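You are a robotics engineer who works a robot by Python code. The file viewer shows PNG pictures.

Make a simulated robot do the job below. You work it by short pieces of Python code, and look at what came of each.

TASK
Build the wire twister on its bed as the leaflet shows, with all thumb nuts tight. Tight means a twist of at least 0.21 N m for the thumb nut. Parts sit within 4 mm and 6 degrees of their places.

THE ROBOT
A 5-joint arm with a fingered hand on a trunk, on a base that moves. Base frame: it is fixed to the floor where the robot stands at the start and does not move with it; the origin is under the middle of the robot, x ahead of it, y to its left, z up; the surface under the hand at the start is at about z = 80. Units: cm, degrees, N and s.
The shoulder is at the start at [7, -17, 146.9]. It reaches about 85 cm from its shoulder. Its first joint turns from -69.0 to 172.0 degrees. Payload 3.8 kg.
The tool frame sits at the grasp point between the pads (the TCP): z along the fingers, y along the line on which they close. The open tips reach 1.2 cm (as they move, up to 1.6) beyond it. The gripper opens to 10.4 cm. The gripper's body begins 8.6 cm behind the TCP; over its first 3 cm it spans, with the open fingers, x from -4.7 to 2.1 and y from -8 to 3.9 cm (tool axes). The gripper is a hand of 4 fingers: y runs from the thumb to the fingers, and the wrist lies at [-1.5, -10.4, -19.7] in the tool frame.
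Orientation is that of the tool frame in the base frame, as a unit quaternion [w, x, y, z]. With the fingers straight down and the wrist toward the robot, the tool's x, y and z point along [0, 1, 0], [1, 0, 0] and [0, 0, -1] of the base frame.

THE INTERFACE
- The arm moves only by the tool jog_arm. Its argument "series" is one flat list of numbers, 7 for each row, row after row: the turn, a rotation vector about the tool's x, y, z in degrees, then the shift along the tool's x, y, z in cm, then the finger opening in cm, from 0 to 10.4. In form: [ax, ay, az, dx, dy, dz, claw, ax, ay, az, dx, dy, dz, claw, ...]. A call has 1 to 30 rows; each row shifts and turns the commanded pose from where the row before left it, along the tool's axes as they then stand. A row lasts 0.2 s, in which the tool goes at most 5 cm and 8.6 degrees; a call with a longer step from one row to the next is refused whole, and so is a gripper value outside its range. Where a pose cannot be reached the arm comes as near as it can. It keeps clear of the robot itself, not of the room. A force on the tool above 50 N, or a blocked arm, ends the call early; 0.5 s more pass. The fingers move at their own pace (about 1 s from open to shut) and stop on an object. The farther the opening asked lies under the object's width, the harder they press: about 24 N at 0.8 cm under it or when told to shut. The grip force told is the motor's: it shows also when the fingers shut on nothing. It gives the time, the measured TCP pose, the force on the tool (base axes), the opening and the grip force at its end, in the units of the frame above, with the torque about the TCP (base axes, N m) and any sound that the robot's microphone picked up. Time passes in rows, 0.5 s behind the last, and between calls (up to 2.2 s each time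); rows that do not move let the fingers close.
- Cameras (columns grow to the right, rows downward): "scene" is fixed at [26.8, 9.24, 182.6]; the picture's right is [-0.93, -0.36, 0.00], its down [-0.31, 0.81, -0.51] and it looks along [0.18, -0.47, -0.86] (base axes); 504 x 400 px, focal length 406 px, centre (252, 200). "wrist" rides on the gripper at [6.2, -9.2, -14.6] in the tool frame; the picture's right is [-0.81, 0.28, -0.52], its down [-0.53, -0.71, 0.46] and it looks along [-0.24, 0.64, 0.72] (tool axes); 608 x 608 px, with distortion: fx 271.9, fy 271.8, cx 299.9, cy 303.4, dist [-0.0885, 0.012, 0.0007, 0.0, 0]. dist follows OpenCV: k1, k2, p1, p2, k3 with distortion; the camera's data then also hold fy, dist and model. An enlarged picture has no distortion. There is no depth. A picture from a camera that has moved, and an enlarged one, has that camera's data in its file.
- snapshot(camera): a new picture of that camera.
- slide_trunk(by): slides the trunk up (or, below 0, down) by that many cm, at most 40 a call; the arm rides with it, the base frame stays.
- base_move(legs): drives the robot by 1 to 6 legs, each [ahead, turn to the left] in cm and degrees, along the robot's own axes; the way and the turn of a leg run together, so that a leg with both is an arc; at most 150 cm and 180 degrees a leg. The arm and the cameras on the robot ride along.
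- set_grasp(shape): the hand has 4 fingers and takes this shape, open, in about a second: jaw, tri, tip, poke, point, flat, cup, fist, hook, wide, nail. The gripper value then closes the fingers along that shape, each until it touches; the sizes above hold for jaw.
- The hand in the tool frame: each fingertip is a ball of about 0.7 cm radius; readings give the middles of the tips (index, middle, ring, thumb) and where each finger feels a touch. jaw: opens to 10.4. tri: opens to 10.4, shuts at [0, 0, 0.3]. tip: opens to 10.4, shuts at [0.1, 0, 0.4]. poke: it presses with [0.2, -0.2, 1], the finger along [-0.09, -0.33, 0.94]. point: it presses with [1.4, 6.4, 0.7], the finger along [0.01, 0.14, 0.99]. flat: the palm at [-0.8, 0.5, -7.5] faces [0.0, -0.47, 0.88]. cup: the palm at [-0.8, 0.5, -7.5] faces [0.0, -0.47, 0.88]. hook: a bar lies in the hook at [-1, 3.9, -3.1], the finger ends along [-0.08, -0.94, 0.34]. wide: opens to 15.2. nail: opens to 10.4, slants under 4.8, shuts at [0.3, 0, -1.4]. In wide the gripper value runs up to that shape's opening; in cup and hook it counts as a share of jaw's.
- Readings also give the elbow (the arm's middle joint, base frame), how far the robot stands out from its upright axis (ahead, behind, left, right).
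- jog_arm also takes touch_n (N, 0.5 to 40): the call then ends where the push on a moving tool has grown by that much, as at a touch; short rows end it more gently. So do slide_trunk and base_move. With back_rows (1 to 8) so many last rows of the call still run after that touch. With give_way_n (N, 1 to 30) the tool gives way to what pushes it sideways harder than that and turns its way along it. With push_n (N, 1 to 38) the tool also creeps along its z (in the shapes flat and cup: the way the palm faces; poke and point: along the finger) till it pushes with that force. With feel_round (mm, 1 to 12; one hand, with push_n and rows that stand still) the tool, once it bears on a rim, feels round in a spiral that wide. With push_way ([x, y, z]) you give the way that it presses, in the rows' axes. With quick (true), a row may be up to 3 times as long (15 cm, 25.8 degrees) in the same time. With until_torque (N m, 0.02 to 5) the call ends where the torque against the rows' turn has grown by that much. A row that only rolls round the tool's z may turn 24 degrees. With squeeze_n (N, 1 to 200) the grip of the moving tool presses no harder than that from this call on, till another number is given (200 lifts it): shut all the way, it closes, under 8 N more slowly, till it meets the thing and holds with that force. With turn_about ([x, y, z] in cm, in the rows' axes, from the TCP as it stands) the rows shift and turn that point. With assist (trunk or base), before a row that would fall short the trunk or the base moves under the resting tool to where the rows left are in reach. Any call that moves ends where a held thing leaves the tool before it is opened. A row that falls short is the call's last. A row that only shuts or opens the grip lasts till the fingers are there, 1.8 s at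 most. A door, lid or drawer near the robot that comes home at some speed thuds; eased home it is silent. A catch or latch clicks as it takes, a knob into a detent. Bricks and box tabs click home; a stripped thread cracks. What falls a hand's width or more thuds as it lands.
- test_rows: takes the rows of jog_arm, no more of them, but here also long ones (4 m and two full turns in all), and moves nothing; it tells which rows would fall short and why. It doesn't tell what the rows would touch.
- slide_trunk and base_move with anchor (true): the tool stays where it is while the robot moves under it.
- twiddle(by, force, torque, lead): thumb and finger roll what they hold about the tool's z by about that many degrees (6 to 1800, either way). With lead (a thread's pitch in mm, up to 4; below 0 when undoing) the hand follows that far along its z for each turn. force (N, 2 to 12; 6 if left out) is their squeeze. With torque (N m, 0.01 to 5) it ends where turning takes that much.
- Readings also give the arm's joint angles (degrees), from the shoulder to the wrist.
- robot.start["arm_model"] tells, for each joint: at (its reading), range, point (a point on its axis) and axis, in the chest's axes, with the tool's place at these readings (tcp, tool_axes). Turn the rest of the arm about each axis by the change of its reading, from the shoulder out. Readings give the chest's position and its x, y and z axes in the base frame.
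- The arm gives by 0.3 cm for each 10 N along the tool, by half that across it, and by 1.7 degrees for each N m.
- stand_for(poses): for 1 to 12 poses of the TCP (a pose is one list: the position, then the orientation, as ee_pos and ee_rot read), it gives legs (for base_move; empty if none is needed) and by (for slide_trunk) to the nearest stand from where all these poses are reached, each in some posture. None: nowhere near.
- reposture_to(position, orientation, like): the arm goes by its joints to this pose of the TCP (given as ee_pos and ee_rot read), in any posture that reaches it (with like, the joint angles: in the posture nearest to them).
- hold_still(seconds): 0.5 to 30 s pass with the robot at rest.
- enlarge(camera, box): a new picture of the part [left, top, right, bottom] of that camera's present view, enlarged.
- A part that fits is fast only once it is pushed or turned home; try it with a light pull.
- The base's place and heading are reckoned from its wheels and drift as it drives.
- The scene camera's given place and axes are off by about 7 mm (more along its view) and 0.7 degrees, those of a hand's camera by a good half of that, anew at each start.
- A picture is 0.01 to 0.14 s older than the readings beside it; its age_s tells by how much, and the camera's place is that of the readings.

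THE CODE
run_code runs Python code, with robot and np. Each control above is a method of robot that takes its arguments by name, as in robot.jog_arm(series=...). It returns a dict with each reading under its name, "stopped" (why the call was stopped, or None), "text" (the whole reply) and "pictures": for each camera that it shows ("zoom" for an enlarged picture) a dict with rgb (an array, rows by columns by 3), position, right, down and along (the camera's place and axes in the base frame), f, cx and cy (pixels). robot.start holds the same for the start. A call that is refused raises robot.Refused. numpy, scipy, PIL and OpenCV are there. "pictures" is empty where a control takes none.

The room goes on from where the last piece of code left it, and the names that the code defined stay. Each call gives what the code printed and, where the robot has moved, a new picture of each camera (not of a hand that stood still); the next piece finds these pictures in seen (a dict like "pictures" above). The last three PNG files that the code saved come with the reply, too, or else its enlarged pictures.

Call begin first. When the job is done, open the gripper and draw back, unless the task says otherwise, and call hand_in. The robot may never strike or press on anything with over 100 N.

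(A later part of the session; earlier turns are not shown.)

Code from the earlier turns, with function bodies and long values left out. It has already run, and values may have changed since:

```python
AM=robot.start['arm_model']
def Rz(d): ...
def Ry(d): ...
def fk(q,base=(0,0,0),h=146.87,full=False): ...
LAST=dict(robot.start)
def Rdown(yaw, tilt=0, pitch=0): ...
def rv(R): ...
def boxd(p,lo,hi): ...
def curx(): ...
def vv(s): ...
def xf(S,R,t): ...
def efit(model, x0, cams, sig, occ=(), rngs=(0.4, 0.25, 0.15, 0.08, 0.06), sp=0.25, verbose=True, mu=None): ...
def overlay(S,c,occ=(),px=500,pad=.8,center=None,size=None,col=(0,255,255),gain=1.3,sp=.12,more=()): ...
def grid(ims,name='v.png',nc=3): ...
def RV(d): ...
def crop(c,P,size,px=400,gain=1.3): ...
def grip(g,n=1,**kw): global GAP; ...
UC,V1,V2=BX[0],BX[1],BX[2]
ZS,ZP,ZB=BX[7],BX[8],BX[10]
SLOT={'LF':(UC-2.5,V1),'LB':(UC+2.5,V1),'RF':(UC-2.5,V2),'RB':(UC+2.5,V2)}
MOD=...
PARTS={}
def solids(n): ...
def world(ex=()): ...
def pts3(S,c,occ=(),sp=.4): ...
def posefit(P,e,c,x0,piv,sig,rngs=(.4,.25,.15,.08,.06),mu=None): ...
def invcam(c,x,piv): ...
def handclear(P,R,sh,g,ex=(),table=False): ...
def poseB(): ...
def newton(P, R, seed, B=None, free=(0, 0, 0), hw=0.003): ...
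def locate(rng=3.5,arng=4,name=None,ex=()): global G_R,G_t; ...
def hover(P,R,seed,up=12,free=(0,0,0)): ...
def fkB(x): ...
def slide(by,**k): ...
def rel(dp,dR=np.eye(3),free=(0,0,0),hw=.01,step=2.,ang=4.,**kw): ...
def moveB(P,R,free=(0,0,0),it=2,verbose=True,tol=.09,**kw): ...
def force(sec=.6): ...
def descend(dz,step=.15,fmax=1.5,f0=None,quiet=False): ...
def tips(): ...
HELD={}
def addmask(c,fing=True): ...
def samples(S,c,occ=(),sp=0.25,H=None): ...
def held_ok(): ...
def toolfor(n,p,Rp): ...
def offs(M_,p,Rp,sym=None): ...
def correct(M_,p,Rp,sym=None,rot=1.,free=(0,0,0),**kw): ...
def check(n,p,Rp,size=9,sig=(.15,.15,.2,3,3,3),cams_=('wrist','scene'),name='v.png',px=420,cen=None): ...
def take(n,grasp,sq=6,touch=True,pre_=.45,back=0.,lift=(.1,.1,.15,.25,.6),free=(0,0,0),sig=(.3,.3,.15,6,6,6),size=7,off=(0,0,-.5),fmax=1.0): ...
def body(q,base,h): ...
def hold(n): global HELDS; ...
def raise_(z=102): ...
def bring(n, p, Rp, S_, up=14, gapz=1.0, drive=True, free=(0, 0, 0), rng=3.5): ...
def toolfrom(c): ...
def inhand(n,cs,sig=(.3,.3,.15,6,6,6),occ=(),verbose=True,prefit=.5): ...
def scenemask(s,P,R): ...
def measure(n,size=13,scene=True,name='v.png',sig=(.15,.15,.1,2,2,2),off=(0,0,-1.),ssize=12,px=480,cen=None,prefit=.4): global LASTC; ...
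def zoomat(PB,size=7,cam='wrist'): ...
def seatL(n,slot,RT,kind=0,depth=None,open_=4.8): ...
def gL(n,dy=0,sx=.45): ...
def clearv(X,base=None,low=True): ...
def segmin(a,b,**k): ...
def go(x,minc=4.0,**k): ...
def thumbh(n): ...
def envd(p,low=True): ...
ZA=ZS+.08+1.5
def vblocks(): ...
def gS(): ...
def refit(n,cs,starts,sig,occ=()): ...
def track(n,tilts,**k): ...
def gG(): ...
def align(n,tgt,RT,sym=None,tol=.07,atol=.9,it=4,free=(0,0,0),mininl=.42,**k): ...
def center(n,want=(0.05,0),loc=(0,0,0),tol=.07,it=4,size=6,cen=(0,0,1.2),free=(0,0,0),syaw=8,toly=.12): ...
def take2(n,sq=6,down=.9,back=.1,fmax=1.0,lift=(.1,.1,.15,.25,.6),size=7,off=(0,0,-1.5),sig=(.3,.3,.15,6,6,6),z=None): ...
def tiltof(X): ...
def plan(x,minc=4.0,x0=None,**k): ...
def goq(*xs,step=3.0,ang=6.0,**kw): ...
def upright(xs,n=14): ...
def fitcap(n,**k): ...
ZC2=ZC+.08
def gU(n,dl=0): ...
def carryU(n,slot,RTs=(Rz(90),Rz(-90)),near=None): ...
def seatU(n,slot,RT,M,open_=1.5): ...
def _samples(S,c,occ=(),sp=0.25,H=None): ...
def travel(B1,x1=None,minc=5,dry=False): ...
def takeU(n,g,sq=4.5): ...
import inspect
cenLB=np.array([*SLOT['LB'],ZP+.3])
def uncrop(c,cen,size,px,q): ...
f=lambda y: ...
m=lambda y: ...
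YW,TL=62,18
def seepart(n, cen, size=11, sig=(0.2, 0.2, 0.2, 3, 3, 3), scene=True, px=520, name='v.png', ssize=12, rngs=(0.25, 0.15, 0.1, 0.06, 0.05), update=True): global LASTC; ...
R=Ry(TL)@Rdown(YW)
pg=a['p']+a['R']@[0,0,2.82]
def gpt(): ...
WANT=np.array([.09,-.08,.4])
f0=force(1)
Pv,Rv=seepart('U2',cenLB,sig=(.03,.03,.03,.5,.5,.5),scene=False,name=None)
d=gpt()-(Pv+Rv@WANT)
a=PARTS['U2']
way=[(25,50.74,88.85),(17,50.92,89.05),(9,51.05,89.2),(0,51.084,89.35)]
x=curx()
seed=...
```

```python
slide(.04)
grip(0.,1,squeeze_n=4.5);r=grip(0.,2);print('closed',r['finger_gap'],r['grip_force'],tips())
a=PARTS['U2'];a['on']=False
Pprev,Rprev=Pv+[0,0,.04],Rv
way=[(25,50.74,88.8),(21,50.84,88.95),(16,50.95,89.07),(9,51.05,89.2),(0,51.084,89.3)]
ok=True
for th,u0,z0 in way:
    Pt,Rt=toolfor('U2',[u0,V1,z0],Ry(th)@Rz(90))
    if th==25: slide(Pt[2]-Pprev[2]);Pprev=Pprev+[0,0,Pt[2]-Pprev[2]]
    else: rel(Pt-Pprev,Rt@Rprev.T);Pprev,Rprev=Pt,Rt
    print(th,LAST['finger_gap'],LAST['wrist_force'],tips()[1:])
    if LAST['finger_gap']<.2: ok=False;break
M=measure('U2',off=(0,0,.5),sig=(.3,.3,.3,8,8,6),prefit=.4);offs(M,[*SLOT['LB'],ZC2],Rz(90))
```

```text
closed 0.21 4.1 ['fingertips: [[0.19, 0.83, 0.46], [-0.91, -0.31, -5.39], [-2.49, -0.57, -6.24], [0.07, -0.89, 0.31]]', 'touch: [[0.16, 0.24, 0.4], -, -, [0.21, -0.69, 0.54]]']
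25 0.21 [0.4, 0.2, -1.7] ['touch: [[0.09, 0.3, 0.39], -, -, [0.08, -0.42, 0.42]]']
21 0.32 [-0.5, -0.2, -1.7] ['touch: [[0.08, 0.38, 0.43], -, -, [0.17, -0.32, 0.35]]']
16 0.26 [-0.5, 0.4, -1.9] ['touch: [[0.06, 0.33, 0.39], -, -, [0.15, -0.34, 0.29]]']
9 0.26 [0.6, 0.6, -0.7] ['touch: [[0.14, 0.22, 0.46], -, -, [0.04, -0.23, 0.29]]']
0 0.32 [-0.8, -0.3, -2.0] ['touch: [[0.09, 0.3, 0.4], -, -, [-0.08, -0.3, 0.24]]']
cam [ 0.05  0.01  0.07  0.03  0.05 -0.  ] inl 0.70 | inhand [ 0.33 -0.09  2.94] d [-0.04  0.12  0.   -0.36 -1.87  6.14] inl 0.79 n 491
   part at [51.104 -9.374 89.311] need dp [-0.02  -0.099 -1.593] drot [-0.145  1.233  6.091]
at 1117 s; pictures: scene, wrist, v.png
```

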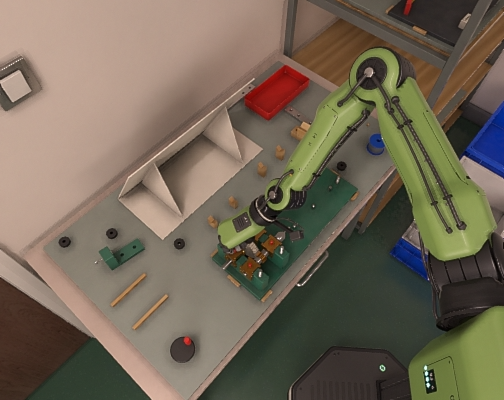

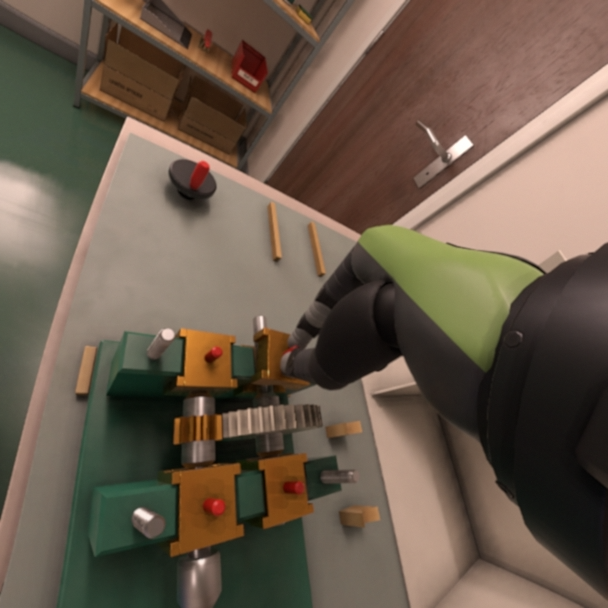

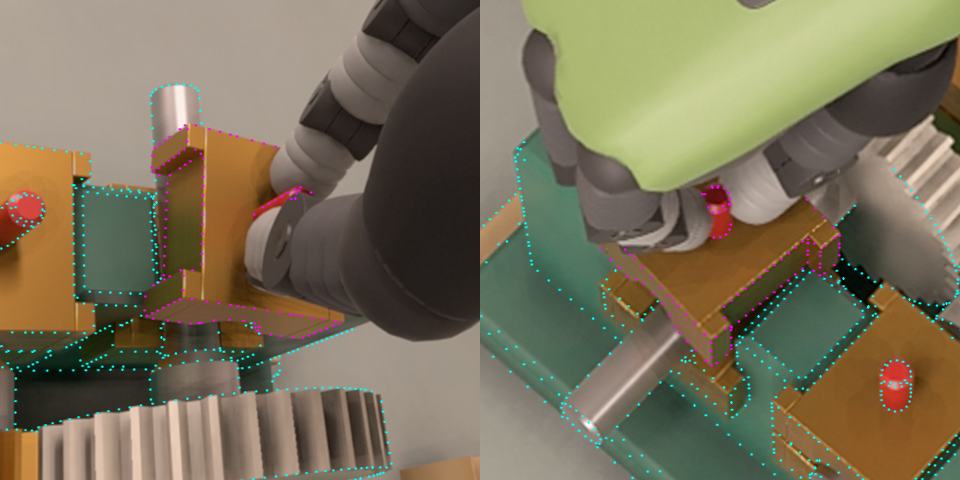

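```python
tgt=np.array([*SLOT['LB'],89.4])
correct(M,tgt,Rz(90))
M=align('U2',tgt,Rz(90),tol=.08,atol=1.5,it=2,off=(0,0,.5),sig=(.2,.2,.2,4,4,5),prefit=0)
print(LAST['finger_gap'],tips()[1:])
f0=force(.6);d,f=descend(M[0][2]-ZC2+.1,.25,1.8,f0);print(tips()[1:])
M=measure('U2',sig=(.2,.2,.2,4,4,5),prefit=0,off=(0,0,.5));dp,dr=offs(M,[*SLOT['LB'],ZC2],Rz(90))
```

```text
part at [51.104 -9.374 89.311] need dp [-0.02  -0.099  0.089] drot [-0.145  1.233  6.091]
cam [ 0.06  0.03  0.06  0.02  0.04 -0.02] inl 0.65 | inhand [ 0.22 -0.03  2.96] d [-0.11  0.05  0.02 -1.17 -2.3  -0.1 ] inl 0.81 n 486
   part at [51.218 -9.509 89.387] need dp [-0.135  0.036  0.013] drot [-0.448  2.798  0.44 ]
cam [0.06 0.11 0.07 0.04 0.03 0.08] inl 0.71 | inhand [ 0.14 -0.04  2.93] d [-0.08 -0.   -0.03 -0.44 -1.96 -0.15] inl 0.79 n 477
   part at [51.2   -9.437 89.387] need dp [-0.117 -0.036  0.013] drot [ 0.63   1.916 -0.378]
0.32 ['touch: [[0.08, 0.28, 0.36], -, -, [0.05, -0.31, 0.33]]']
92.12:(-0.3 0.1 0.1) 91.88:(-0.2 0.1 0.3) 91.66:(-0.3 0.2 0.2) 91.53:(-0.2 -0.0 0.1) 91.20:(-0.1 0.0 0.2) 90.97:(-0.1 0.4 0.4) 90.82:(0.6 -1.0 1.4) 90.81:(-0.3 0.2 1.6)
['touch: [[0.1, 0.31, 0.49], -, -, [0.03, -0.25, 0.26]]']
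cam [0.01 0.03 0.12 0.04 0.04 0.03] inl 0.73 | inhand [ 0.2  -0.06  2.94] d [ 0.06 -0.02  0.    0.81  1.52  0.6 ] inl 0.79 n 357
   part at [51.054 -9.421 87.749] need dp [ 0.029 -0.051 -0.031] drot [0.818 0.327 0.05 ]
at 1129 s; pictures: scene, wrist, v.png
```

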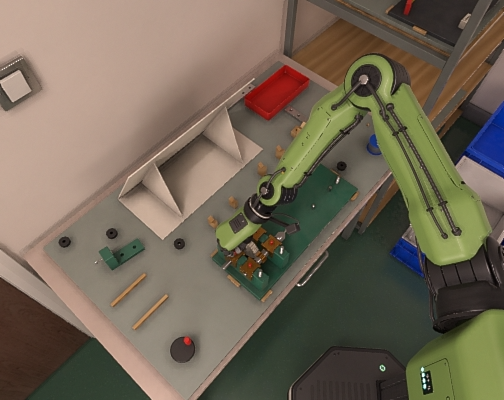

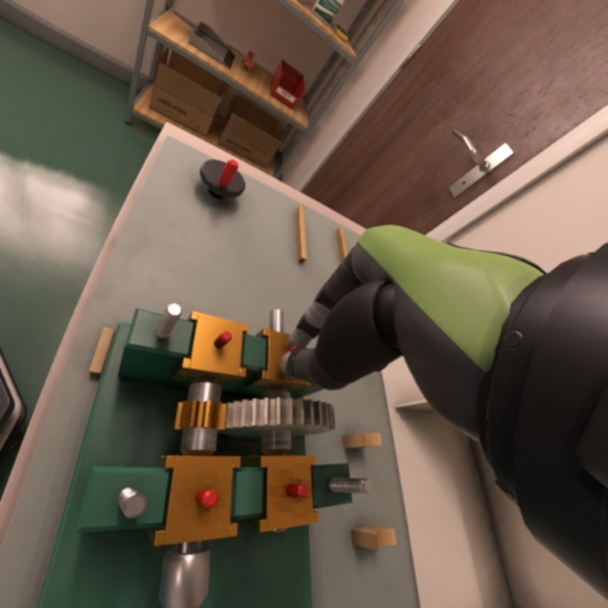

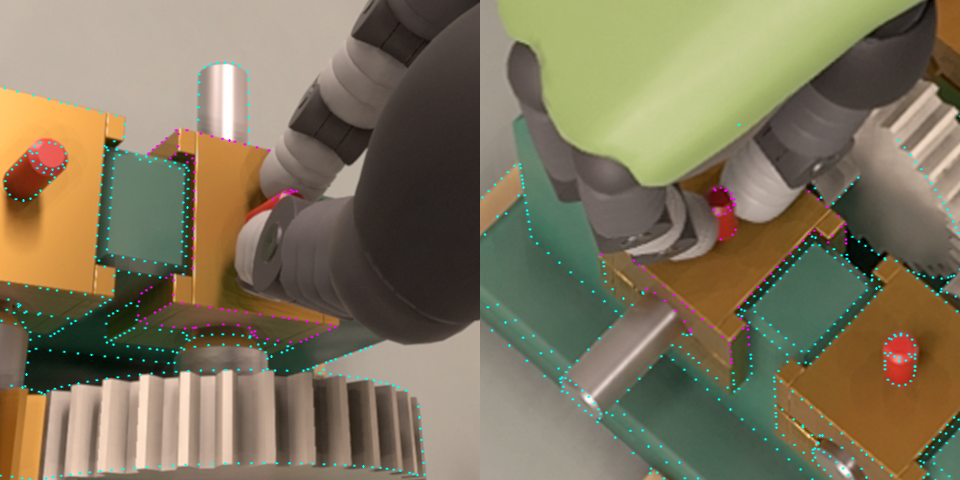

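```python
grip(1.5,4);hold(None);slide(8)
y,ims=check('U2',[*SLOT['LB'],ZC2],Rz(90),cen=[*SLOT['LB'],ZP],sig=(.15,.15,.4,6,6,3),name=None)
hk=np.array([UC-2.5,-22.5,ZA])
ims.append(crop(zoomat(hk,10,'scene'),hk,9,420))
grid(ims)
print({n:(a['p'].round(2),a.get('on',True)) for n,a in PARTS.items()})
for s in solids('spindle') if 'spindle' in PARTS else []: print(vv(s).min(0).round(2),vv(s).max(0).round(2))
import os;print(sorted(os.listdir('.'))[-40:],len(os.listdir('.')))
```

```text
U2 off its place by [-0.01  0.04  0.02 -1.02 -0.33 -0.18] inl 0.81 n 556
{'L1': (array([51.08, -9.47, 86.13]), True), 'L2': (array([46.08, -9.47, 86.13]), True), 'L3': (array([ 51.08, -17.49,  86.13]), True), 'L4': (array([ 46.08, -17.49,  86.13]), True), 'U1': (array([46.08, -9.47, 87.72]), True), 'U2': (array([51.08, -9.47, 87.72]), True), 'U3': (array([ 51.08, -17.49,  87.72]), True), 'U4': (array([ 46.08, -17.49,  87.72]), True), 'N1': (array([66.38, -3.69, 81.15]), True), 'N2': (array([ 48.64, -54.27,  81.15]), True), 'N3': (array([ 61.3 , -66.76,  81.15]), True), 'N4': (array([82.36,  6.47, 81.15]), True), 'N5': (array([89.83, 16.53, 81.15]), True), 'T1': (array([ 68.58, -61.6 ,  81.15]), True), 'T2': (array([ 91.48, -54.52,  81.15]), True), 'tail': (array([74.69,  4.97, 81.15]), True), 'crank': (array([45.6 , 14.54, 81.15]), True), 'spool': (array([ 44.92, -67.59,  81.15]), True), 'guide': (array([ 62.8 , -55.96,  81.15]), True), 'spin': (array([ 46.08, -13.53,  87.67]), True), 'gear': (array([ 51.1 , -13.46,  87.66]), True)}
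['.link', '.mark', '.new', '.shown', 'a0.png', 'a2.png', 'a5.png', 'l1.png', 'l2.png', 'l3.png', 'lab.png', 'leaf.png', 'now.json', 'o1.png', 'o2.png', 'pics', 'printed.txt', 'r1.png', 'r2.png', 'r3.png', 's.png', 'v.png', 'w.png', 'z0.png', 'z1.png', 'z2.png'] 26
at 1133 s; pictures: scene, wrist, v.png
```

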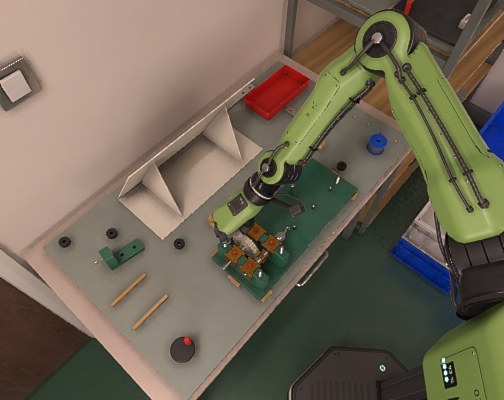

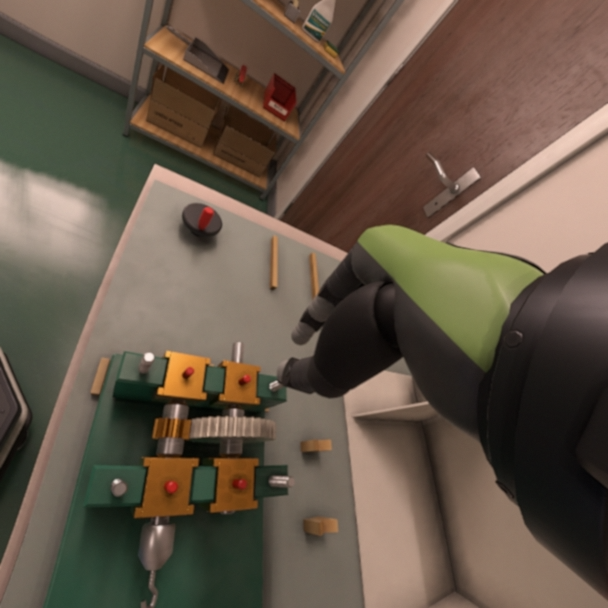

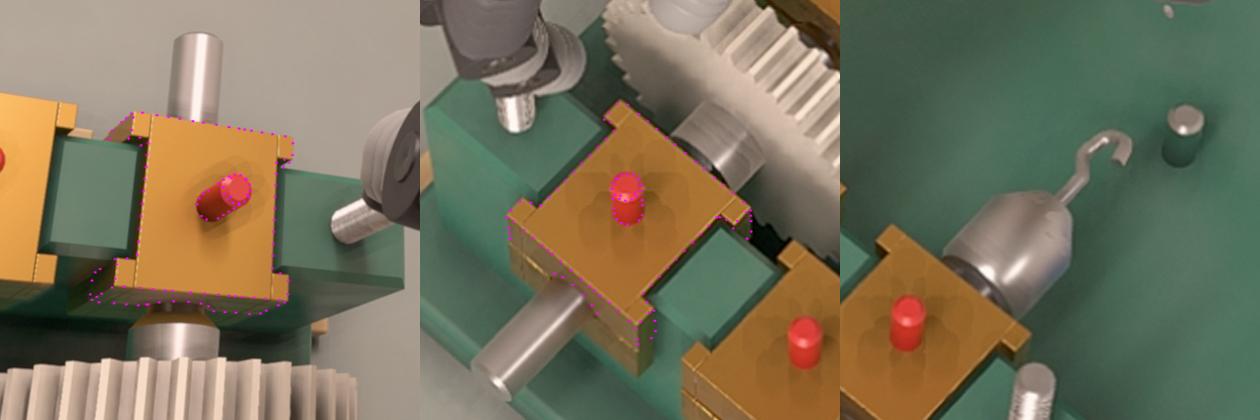

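View leaf.png

```text
The path leaf.png is not an absolute path, it should start with `/`. Maybe you meant /leaf.png?
```

```python
from PIL import Image
print(os.getcwd())
for n in ('leaf.png','l1.png','l2.png','l3.png','r1.png','r2.png','r3.png','z0.png','z1.png','z2.png','a0.png','a2.png','a5.png','lab.png'):
    print(n,Image.open(n).size)
Image.open('leaf.png').save('v.png')
for s in solids('spin'): print(vv(s).min(0).round(2),vv(s).max(0).round(2))
```

```text
/workdir/runs/start0
leaf.png (1761, 1321)
l1.png (1473, 832)
l2.png (1473, 832)
l3.png (1330, 740)
r1.png (1320, 1080)
r2.png (1496, 880)
r3.png (1792, 1056)
z0.png (504, 400)
z1.png (608, 608)
z2.png (504, 400)
a0.png (631, 1000)
a2.png (631, 1000)
a5.png (630, 1000)
lab.png (1050, 350)
[ 45.49 -19.93  87.07] [46.68 -7.41 88.27]
[ 45.13 -15.62  86.72] [ 47.04 -11.45  88.62]
[ 44.68 -14.2   86.27] [ 47.48 -12.86  89.07]
[ 45.04 -22.56  86.63] [ 47.12 -19.93  88.71]
at 1133 s; pictures: v.png
```

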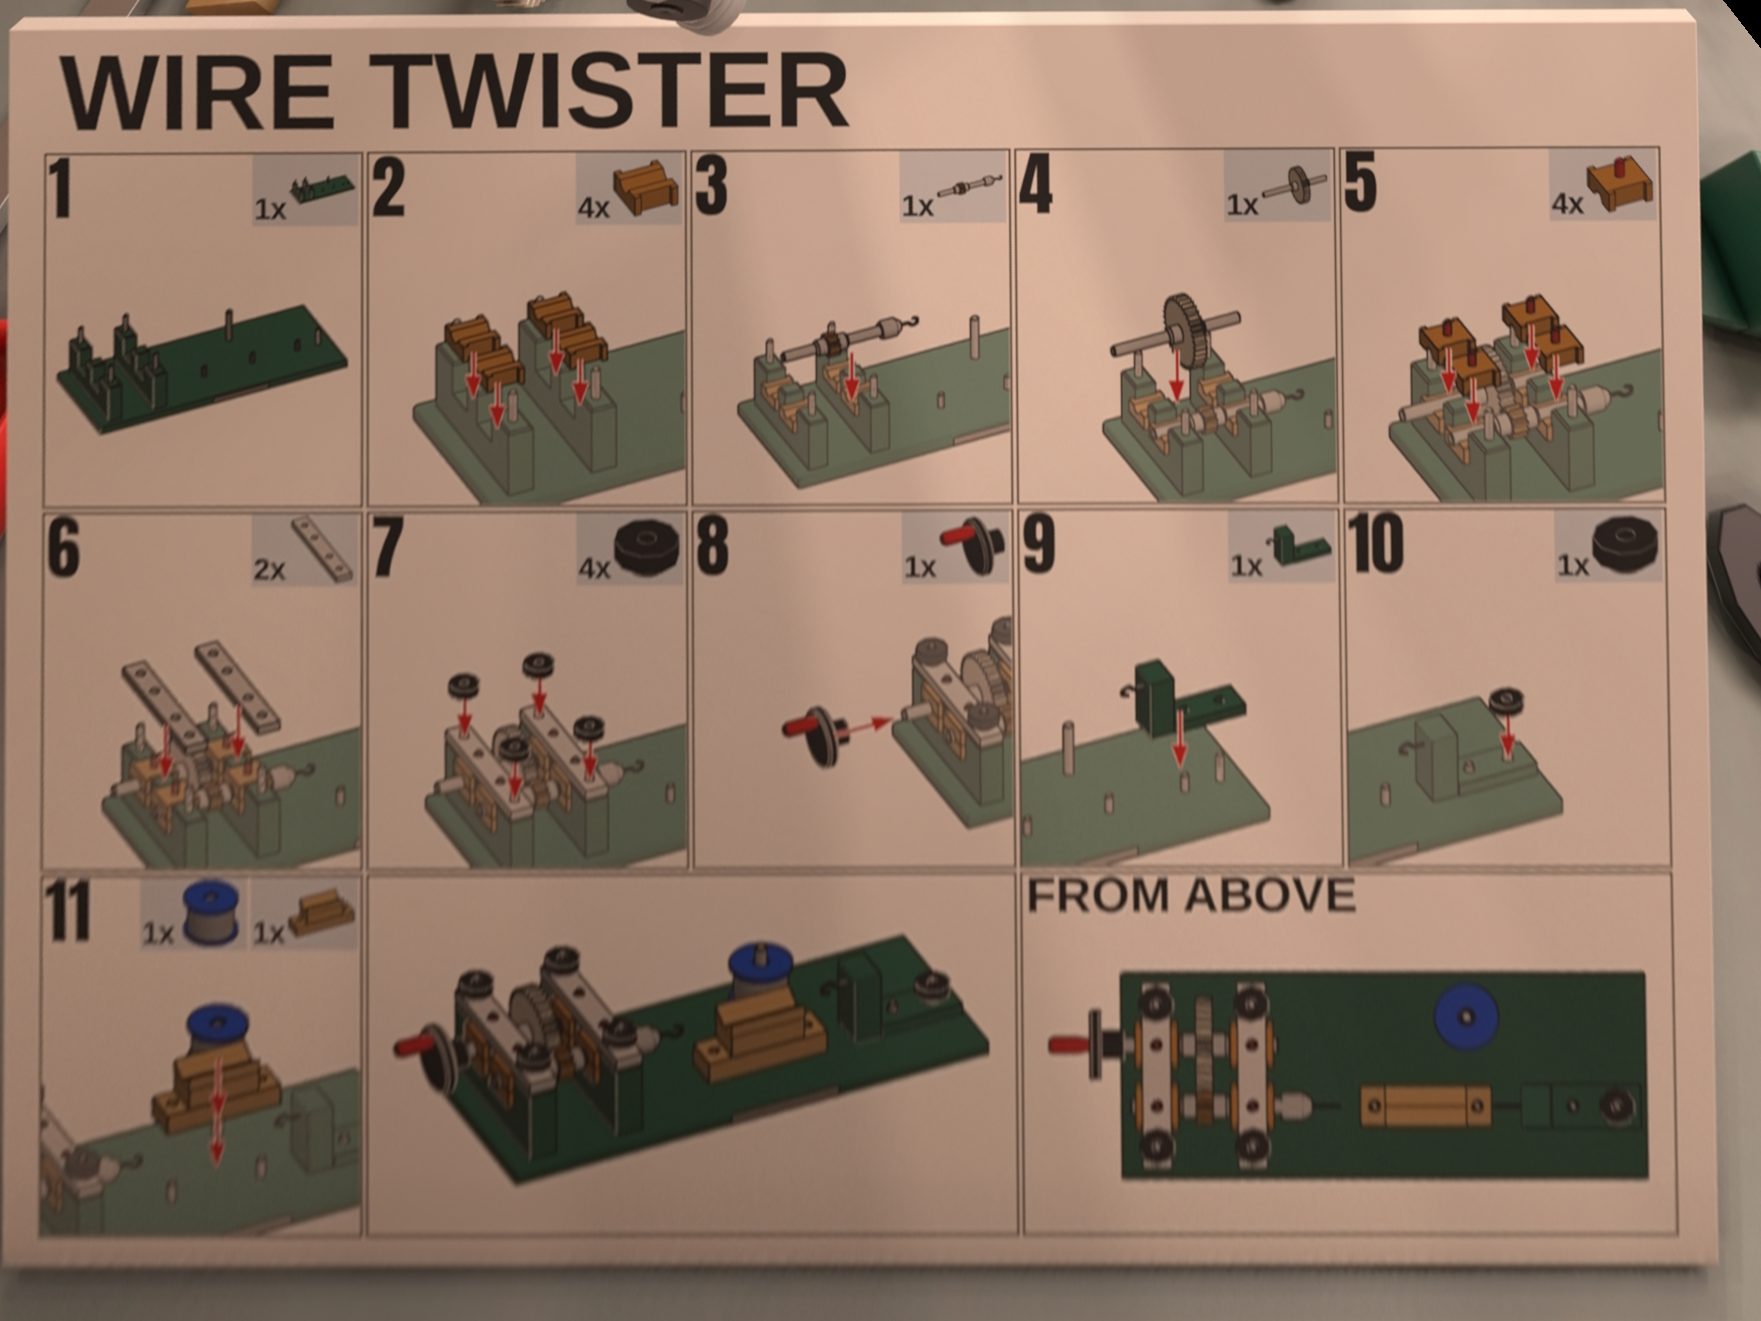

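```python
grip(3.0,4)
NAIL=np.array([.1,2.45,1.2])
CH=np.array([UC-2.5,-20.9,88.71])
for yaw in (62,70,80,90):
    R=Rdown(yaw);P=CH+[-.4,0,0]-R@NAIL;x,ep,er=newton(P,R,curx());print(yaw,x.round(1),round(ep,2),handclear(P,R,'tip',3.,['spin']),handclear(P+[.9,0,0],R,'tip',3.,['spin']))
```

```text
62 [-56.2  87.  109.1  -4.9  67.3 136. ] 0.0 [('U4', 1.1), ('bed', 1.93), ('L4', 1.96)] [('U4', 1.1), ('bed', 1.88), ('L4', 1.96)]
70 [-57.3  90.4 106.1   2.5  63.8 135.6] 0.0 [('U4', 1.1), ('bed', 1.93), ('L4', 1.97)] [('U4', 1.1), ('bed', 1.88), ('L4', 1.97)]
80 [-58.6  94.9 102.6  11.3  59.5 135. ] 0.0 [('U4', 1.1), ('bed', 1.93), ('L4', 1.97)] [('U4', 1.1), ('bed', 1.88), ('L4', 1.97)]
90 [-60.   99.5  99.3  19.5  55.1 134.1] 0.0 [('U4', 1.1), ('bed', 1.92), ('L4', 1.98)] [('U4', 1.1), ('bed', 1.88), ('L4', 1.96)]
at 1139 s; pictures: scene, wrist
```

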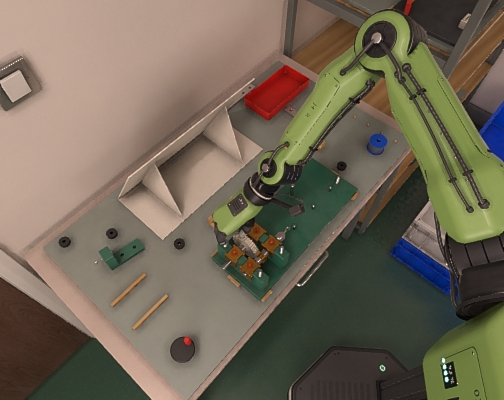

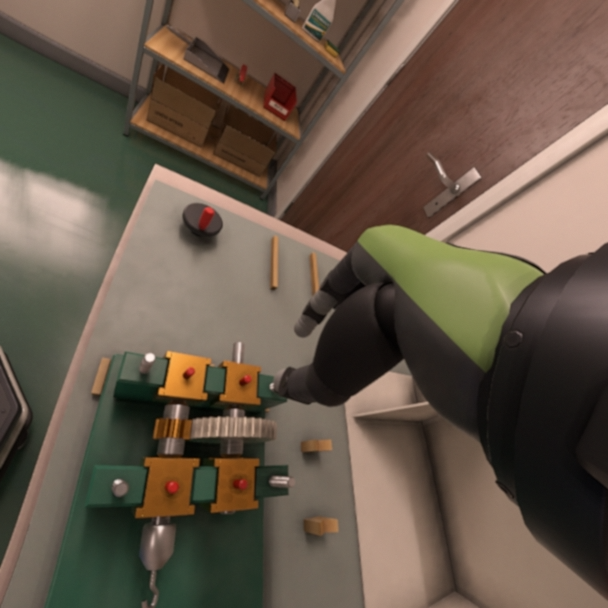

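```python
R=Rdown(75);P=CH+[-.35,0,0]-R@NAIL
x,y=hover(P,R,curx(),up=8);go(y);locate(rng=1.5)
moveB(P+[0,0,3],R);slide(P[2]+.5-poseB()[0][2])
f0=force(1);descend(.9,.08,1.0,f0);print(tips())
def hookview():
    return [crop(zoomat(hk,10,'scene'),hk,8,420),crop(zoomat(hk,10),hk,9,420)]
ims=hookview()
rel([.7,0,0],free=(2,2,2),hw=3,step=.25);print(force()-f0,tips()[1:])
slide(.6);ims+=hookview();grid(ims,nc=2)
```

```text
ik [-57.9  92.7 104.3   7.   61.8 135.3] err 0.0 [ 0.  0. -0.]
locate d [ 0.033  0.05  -0.012 -0.138 -0.014 -0.034] score 0.63/0.38 inl 0.33 n 1382 base [ -4.449 -12.309  37.975]
moveB x [-57.8  92.9 104.5   6.6  62.2 138.3] err [-0.006 -0.013 -0.05 ] [0.229 0.016 0.171] F [-1.2, -0.5, -0.4]
90.34:(-0.2 -0.1 -0.2) 90.30:(-0.4 -0.0 0.1) 90.13:(-0.2 0.1 0.6) 90.12:(-0.1 0.3 0.5) 89.97:(0.0 0.1 1.7)
['fingertips: [[0.0, 2.18, 0.29], [-0.79, -0.44, -4.68], [-2.48, -0.73, -5.67], [-0.04, -2.31, 0.3]]']
[-0.01  0.05  0.08] []
at 1156 s; pictures: scene, wrist, v.png
```

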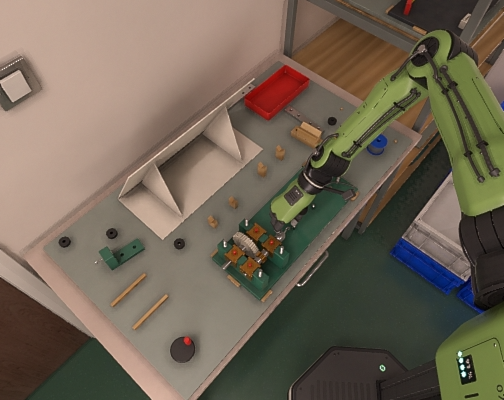

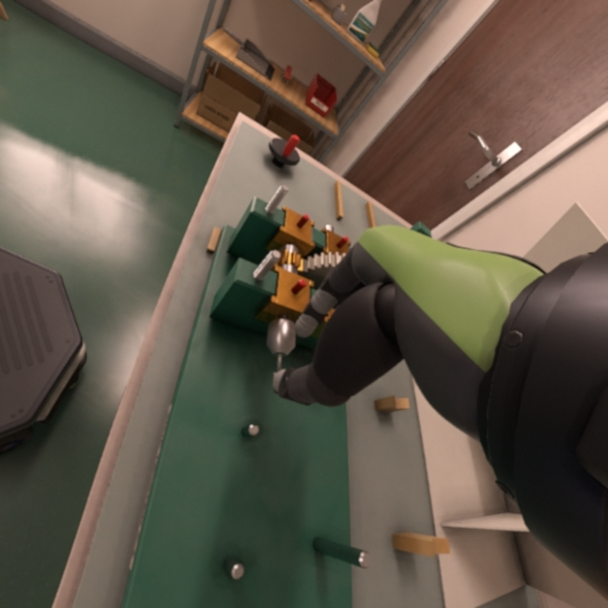

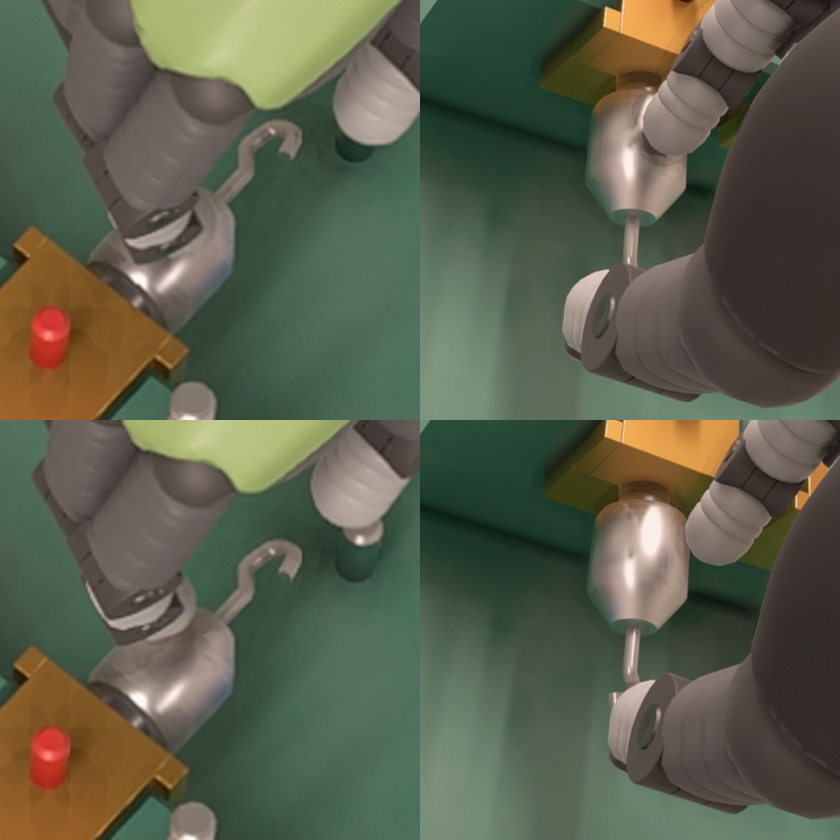

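```python
def campose(cen,size=14):
    c=zoomat(cen,size);Pe,e,sm=pts3(world(),c,sp=.15);x,inl=posefit(Pe,e,c,np.zeros(6),np.array(cen,float),[.2,.2,.07,.12,.12,.2],rngs=(.4,.3,.2,.12,.08,.05,.05));c2=invcam(c,x,np.array(cen,float));return (*toolfrom(c2),c2,inl)
Pv,Rv,c2,inl=campose(CH+[0,1,0]);print('nail at',Pv+Rv@NAIL,inl)
d=CH+[-.45,0,0]-(Pv+Rv@NAIL);rel([d[0],d[1],0],free=(2,2,2),hw=3)
f0=force(1);descend(1.2,.08,2.5,f0);print(tips())
for i in range(4):
    rel([.25,0,0],free=(2,2,2),hw=3,step=.25);f=force(.5)-f0;print(poseB()[0],f,tips()[1:])
    if f[2]<1.5: descend(.16,.08,2.5,f0)
slide(.6);grid(hookview(),nc=2)
```

```text
nail at [ 46.569 -21.019  89.499] 0.6523206751054852
90.54:(-0.2 -0.1 -0.0) 90.54:(-0.1 -0.2 0.3) 90.39:(0.1 0.2 0.2) 90.30:(0.1 0.4 -0.0) 90.30:(0.0 -0.0 0.0) 90.14:(-0.3 -0.2 0.1) 89.99:(0.3 0.1 0.1) 89.98:(-0.2 -0.0 0.3) 89.94:(-0.2 -0.0 3.8)
['fingertips: [[0.06, 2.1, 0.35], [-0.79, -0.44, -4.68], [-2.48, -0.73, -5.67], [-0.04, -2.31, 0.3]]', 'touch: [[-0.25, 2.33, 1.13], -, -, -]']
[ 45.246 -23.152  89.98 ] [-0.728 -0.256  2.04 ] ['touch: [[-0.04, 2.38, 1.22], -, -, -]']
[ 45.453 -23.281  90.03 ] [-1.009 -0.616  2.79 ] ['touch: [[0.24, 2.36, 1.21], -, -, -]']
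[ 45.766 -23.148  90.04 ] [-1.566 -0.483  4.71 ] ['touch: [[0.31, 2.37, 1.21], -, -, -]']
[ 46.093 -23.226  89.91 ] [0.883 0.377 1.15 ] ['touch: [[0.3, 2.31, 1.23], -, -, -]']
89.89:(0.7 -0.3 4.5)
at 1173 s; pictures: scene, wrist, v.png
```

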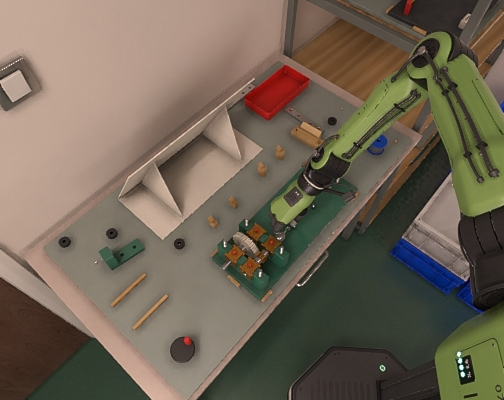

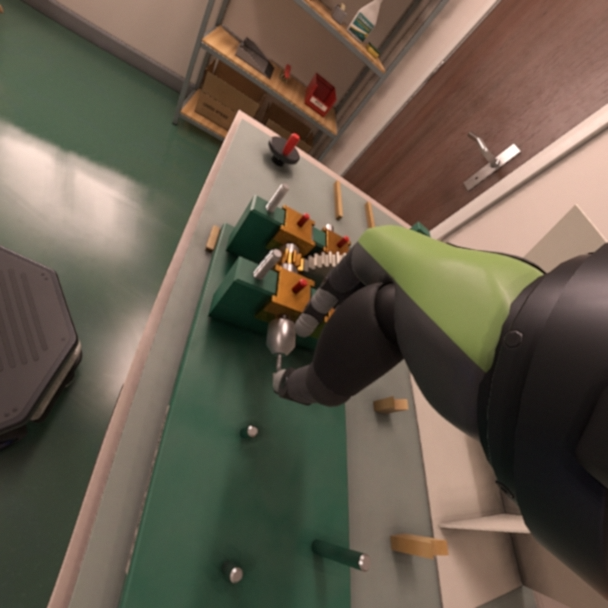

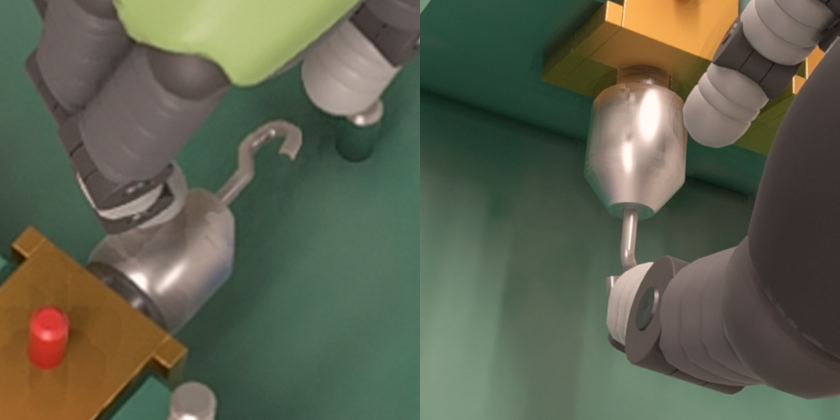

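```python
BALL=np.array([.05,2.18,.35]);AX=np.array([UC-2.5,-21.0,87.67])
P,R=poseB()
for sgn in (1,-1):
  for dz in (.5,-.5):
    Pt=AX+[sgn*1.7,0,dz]-R@BALL;print(sgn,dz,handclear(Pt,R,'tip',3.,['spin']))
Pv,Rv,c2,inl=campose(CH+[0,1,0]);b=Pv+Rv@BALL;print('ball',b)
d=AX+[2.1,0,.45]-b
rel([d[0],d[1],0],free=(1,1,1),hw=3);f0=force(1);descend(-d[2],.5,1.5,f0)
Pv,Rv,c2,inl=campose(CH+[0,1,0]);b=Pv+Rv@BALL;print('ball',b)
for i in range(8):
    rel([-.1,0,0],free=(2,2,2),hw=3);f=force(.5)-f0;print(poseB()[0],f,tips()[1:])
    if f[0]>1.2: break
grid(hookview(),nc=2)
```

```text
1 0.5 [('U4', 0.32), ('bed', 0.89), ('U3', 1.01)]
1 -0.5 [('U4', -0.11), ('bed', 0.47), ('L4', 0.58)]
-1 0.5 [('U4', 0.32), ('bed', 0.89), ('L4', 1.06)]
-1 -0.5 [('U4', -0.11), ('bed', 0.47), ('L4', 0.58)]
ball [ 46.6   -21.131  90.114]
Traceback (most recent call last):
  File "code45", line 4, in solve_rel
    x0=curx();p0,r0=fkB(x0);x,ep,er=newton(p0+dp,dR@r0,x0,free=free,hw=hw);return x0,x,ep,er
                    ~~~^^^^
  File "code45", line 2, in fkB
    p,r=fk(q7(x),curbase()[0],x[5]);return toB(p),G_R@r
        ~~^^^^^^^^^^^^^^^^^^^^^^^^^
  File "code4", line 16, in fk
    Rj=rod(AX[j],np.radians(q[j]-Q0[j]))
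  File "code4", line 8, in rod
    K=np.array([[0,-a[2],a[1]],[a[2],0,-a[0]],[-a[1],a[0],0]]);return np.eye(3)+np.sin(t)*K+(1-np.cos(t))*K@K
                    ~^^^
IndexError: invalid index to scalar variable.
at 1173 s; pictures: 1656_zoom.png
```

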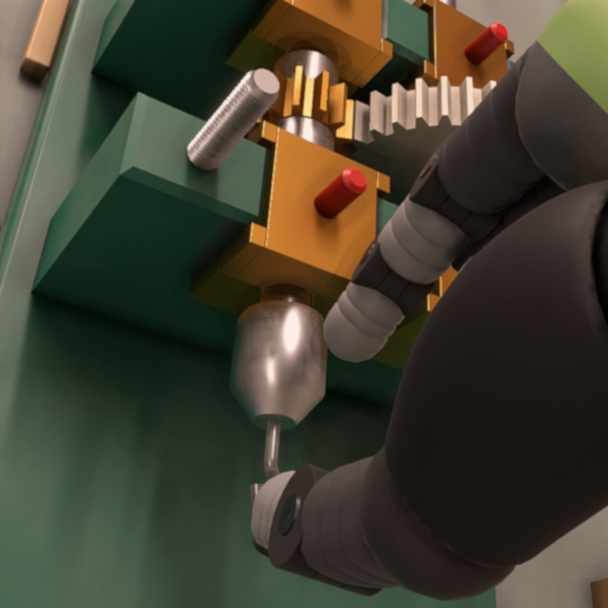

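```python
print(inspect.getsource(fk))
import linecache
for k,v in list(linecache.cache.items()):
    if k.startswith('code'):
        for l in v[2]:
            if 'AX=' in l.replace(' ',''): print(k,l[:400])
import types,dis,builtins
def gl(co):
    s={i.argval for i in dis.get_instructions(co) if i.opname=='LOAD_GLOBAL'}
    for c_ in co.co_consts:
        if isinstance(c_,types.CodeType): s|=gl(c_)
    return s
G=globals();used=set()
for k,v in list(G.items()):
    if isinstance(v,types.FunctionType) and v.__globals__ is G: used|=gl(v.__code__)
print(sorted(u for u in used if u in G and not callable(G[u]) and not isinstance(G[u],types.ModuleType)))
print(sorted(k for k,v in G.items() if isinstance(v,types.FunctionType)))
```

```text
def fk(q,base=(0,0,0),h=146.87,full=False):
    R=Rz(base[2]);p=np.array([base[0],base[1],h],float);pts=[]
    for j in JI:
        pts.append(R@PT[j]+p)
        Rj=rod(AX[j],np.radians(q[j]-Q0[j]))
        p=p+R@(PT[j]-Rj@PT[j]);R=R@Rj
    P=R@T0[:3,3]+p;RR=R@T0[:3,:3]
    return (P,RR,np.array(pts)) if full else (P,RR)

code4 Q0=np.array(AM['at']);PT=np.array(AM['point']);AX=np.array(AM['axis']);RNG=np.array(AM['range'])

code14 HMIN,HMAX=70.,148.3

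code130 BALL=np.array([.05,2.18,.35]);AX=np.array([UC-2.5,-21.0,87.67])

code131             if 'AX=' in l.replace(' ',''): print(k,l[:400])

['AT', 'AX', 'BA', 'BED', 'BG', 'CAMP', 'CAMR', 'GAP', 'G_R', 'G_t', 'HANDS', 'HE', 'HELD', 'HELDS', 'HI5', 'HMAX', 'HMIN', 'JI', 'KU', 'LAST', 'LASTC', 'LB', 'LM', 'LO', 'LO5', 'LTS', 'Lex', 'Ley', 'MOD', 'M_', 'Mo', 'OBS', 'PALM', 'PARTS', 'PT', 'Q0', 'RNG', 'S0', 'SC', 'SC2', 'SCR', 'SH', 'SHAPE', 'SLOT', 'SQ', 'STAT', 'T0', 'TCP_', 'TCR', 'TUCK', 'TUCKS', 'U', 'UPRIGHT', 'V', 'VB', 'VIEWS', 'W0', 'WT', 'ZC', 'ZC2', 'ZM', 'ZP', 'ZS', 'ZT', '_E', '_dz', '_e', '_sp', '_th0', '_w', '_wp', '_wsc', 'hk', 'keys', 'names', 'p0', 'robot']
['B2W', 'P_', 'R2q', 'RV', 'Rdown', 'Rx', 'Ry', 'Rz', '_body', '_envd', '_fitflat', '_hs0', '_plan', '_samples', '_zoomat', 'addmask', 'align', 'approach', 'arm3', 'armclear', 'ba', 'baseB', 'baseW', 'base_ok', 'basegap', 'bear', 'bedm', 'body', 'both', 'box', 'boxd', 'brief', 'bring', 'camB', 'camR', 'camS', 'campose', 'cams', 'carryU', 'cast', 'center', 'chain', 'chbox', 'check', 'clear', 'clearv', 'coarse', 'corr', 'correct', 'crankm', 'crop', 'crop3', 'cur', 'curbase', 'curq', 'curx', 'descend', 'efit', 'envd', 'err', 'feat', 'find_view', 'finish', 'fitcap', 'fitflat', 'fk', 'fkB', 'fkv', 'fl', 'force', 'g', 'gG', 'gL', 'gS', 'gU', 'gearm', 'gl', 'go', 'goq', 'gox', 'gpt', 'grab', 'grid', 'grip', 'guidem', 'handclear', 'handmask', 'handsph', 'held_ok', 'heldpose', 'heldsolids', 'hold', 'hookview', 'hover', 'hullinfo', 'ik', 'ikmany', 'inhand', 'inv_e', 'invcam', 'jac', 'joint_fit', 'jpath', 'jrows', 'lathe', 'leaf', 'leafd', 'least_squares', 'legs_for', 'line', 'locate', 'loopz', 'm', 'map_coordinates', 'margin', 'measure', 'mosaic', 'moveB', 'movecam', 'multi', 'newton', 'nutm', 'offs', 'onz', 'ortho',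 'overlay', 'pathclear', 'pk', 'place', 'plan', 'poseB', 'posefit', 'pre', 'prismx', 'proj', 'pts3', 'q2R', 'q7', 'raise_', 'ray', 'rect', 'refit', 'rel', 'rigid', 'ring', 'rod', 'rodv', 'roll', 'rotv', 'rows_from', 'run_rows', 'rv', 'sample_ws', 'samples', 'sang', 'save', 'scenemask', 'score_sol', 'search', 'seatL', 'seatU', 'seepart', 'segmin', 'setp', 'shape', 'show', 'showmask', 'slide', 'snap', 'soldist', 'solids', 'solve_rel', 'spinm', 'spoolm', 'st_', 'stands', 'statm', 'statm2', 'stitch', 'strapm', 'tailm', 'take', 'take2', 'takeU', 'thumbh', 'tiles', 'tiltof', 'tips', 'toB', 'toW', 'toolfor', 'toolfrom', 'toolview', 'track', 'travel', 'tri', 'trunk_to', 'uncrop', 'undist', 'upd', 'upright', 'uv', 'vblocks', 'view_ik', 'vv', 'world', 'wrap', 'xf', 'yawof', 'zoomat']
at 1173 s; pictures: none, as the robot has not moved
```

```python
AX=np.array(robot.start['arm_model']['axis']);print(np.allclose(AX,np.array(AM['axis'])))
print(fkB(curx())[0],poseB()[0])
for nm in ('p0','Mo','M_'):
    print(nm,[k for k,v in G.items() if isinstance(v,types.FunctionType) and v.__globals__ is G and nm in gl(v.__code__)])
SPX=np.array([UC-2.5,-21.4,87.67])
P,R=poseB()
for dz in (.5,-.4): print(handclear(SPX+[1.7,0,dz]-R@BALL,R,'tip',3.,['spin']))
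Pv,Rv,c2,inl=campose(CH+[0,1,0]);b=Pv+Rv@BALL;print('ball',b)
d=SPX+[2.1,0,.45]-b
rel([d[0],d[1],0],free=(1,1,1),hw=3);f0=force(1);descend(-d[2],.5,1.5,f0)
Pv,Rv,c2,inl=campose(CH+[0,1,0]);b=Pv+Rv@BALL;print('ball',b)
for i in range(8):
    rel([-.1,0,0],free=(2,2,2),hw=3);f=force(.5)-f0;print(poseB()[0],f,tips()[1:])
    if f[0]>1.2: break
grid(hookview(),nc=2)
```

```text
True
[ 46.156 -23.24   90.623] [ 46.078 -23.167  90.47 ]
p0 ['m']
Mo ['m']
M_ ['seatL']
[('U4', 0.67), ('U3', 1.25), ('bed', 1.25)]
[('U4', 0.3), ('bed', 0.87), ('L4', 0.98)]
ball [ 46.601 -21.129  90.112]
Traceback (most recent call last):
  File "code132", line 10, in <module>
    rel([d[0],d[1],0],free=(1,1,1),hw=3);f0=force(1);descend(-d[2],.5,1.5,f0)
    ~~~^^^^^^^^^^^^^^^^^^^^^^^^^^^^^^^^^
  File "code45", line 11, in rel
    if ep>.1 or (abs(er)>np.array(free)*3+1).any(): raise Exception('unreachable %s %s %s'%(x,ep,er))
                                                    ^^^^^^^^^^^^^^^^^^^^^^^^^^^^^^^^^^^^^^^^^^^^^^^^^
Exception: unreachable [-55.526  91.438 103.166   5.148  60.649 135.746] 0.26526337186177906 [-0.317 -1.498  0.813]
at 1173 s; pictures: 1657_zoom.png
```

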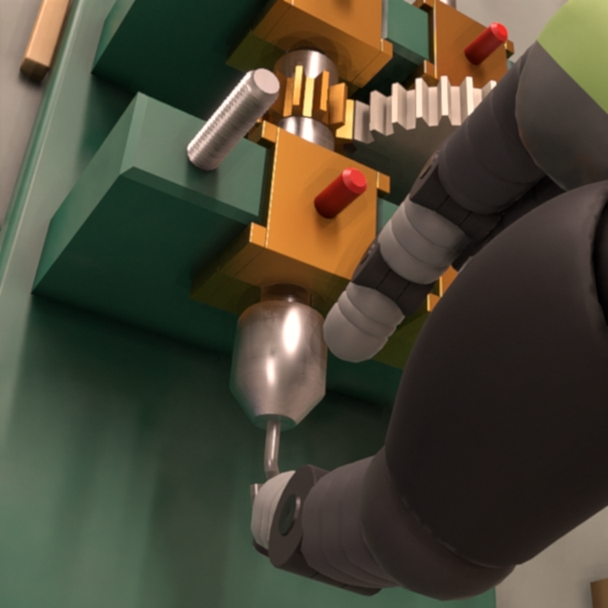

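```python
rel([d[0],d[1],0]);f0=force(1);descend(-d[2],.5,1.5,f0)
Pv,Rv,c2,inl=campose(CH+[0,1,0]);b=Pv+Rv@BALL;print('ball',b)
for i in range(8):
    rel([-.1,0,0],free=(2,2,2),hw=3);f=force(.5)-f0;print(poseB()[0],f,tips()[1:])
    if f[0]>1.2: break
grid(hookview(),nc=2)
```

```text
90.00:(-0.2 -0.1 0.0) 89.50:(-0.5 0.6 -0.3) 88.98:(-0.1 0.1 -0.5) 88.54:(-0.1 0.2 -0.1)
ball [ 48.224 -21.429  88.187]
[ 47.626 -23.507  88.47 ] [-0.197  0.003 -0.06 ] []
[ 47.506 -23.405  88.59 ] [-0.278 -0.01  -0.56 ] []
[ 47.416 -23.575  88.55 ] [-0.068  0.058 -0.31 ] []
[ 47.216 -23.464  88.51 ] [ 0.129 -0.097 -0.31 ] []
[ 47.169 -23.43   88.52 ] [ 0.475 -0.297  0.02 ] ['touch: [[0.63, 1.97, 0.56], -, -, -]']
[ 47.119 -23.364  88.44 ] [ 0.836 -0.481  0.11 ] ['touch: [[0.44, 2.06, 0.54], -, -, -]']
[ 47.069 -23.374  88.41 ] [ 1.763 -0.411  0.58 ] ['touch: [[0.46, 2.11, 0.57], -, -, -]']
at 1187 s; pictures: scene, wrist, v.png
```

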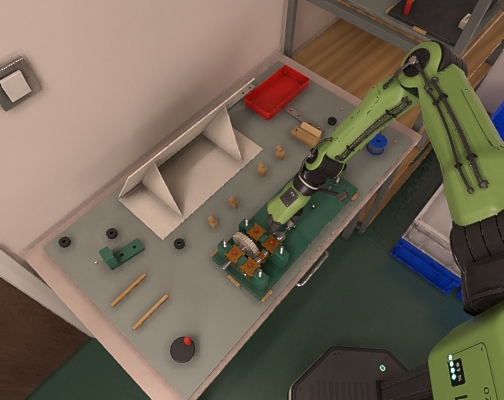

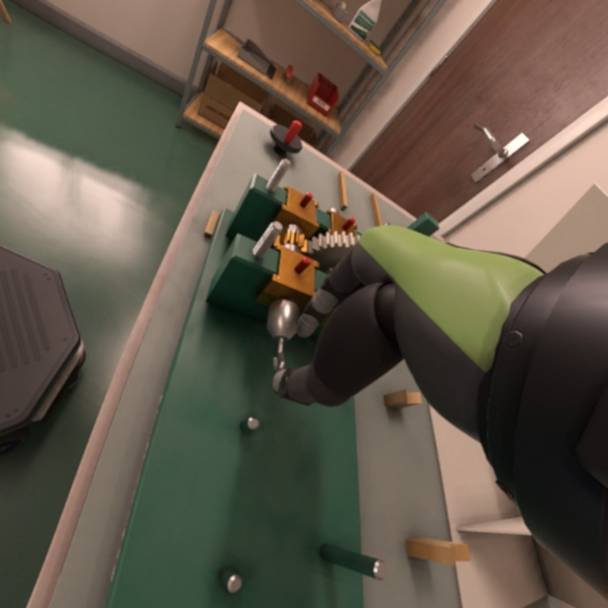

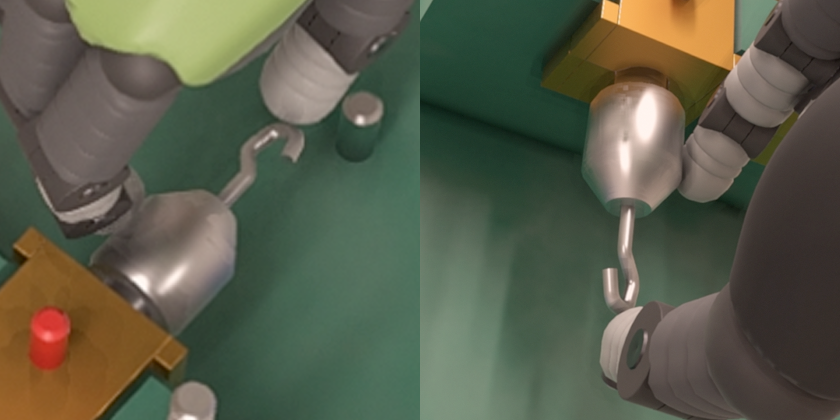

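```python
descend(.6,.15,3.5,f0);print(tips()[1:])
grid(hookview(),nc=2)
```

```text
88.37:(1.8 -0.7 0.3) 88.11:(2.6 -0.3 0.4) 87.99:(3.4 -1.3 1.1) 87.91:(2.6 -0.8 0.8)
['touch: [[0.5, 1.94, 0.2], -, -, [0.42, -1.65, 0.18]]']
at 1192 s; pictures: scene, wrist, v.png
```

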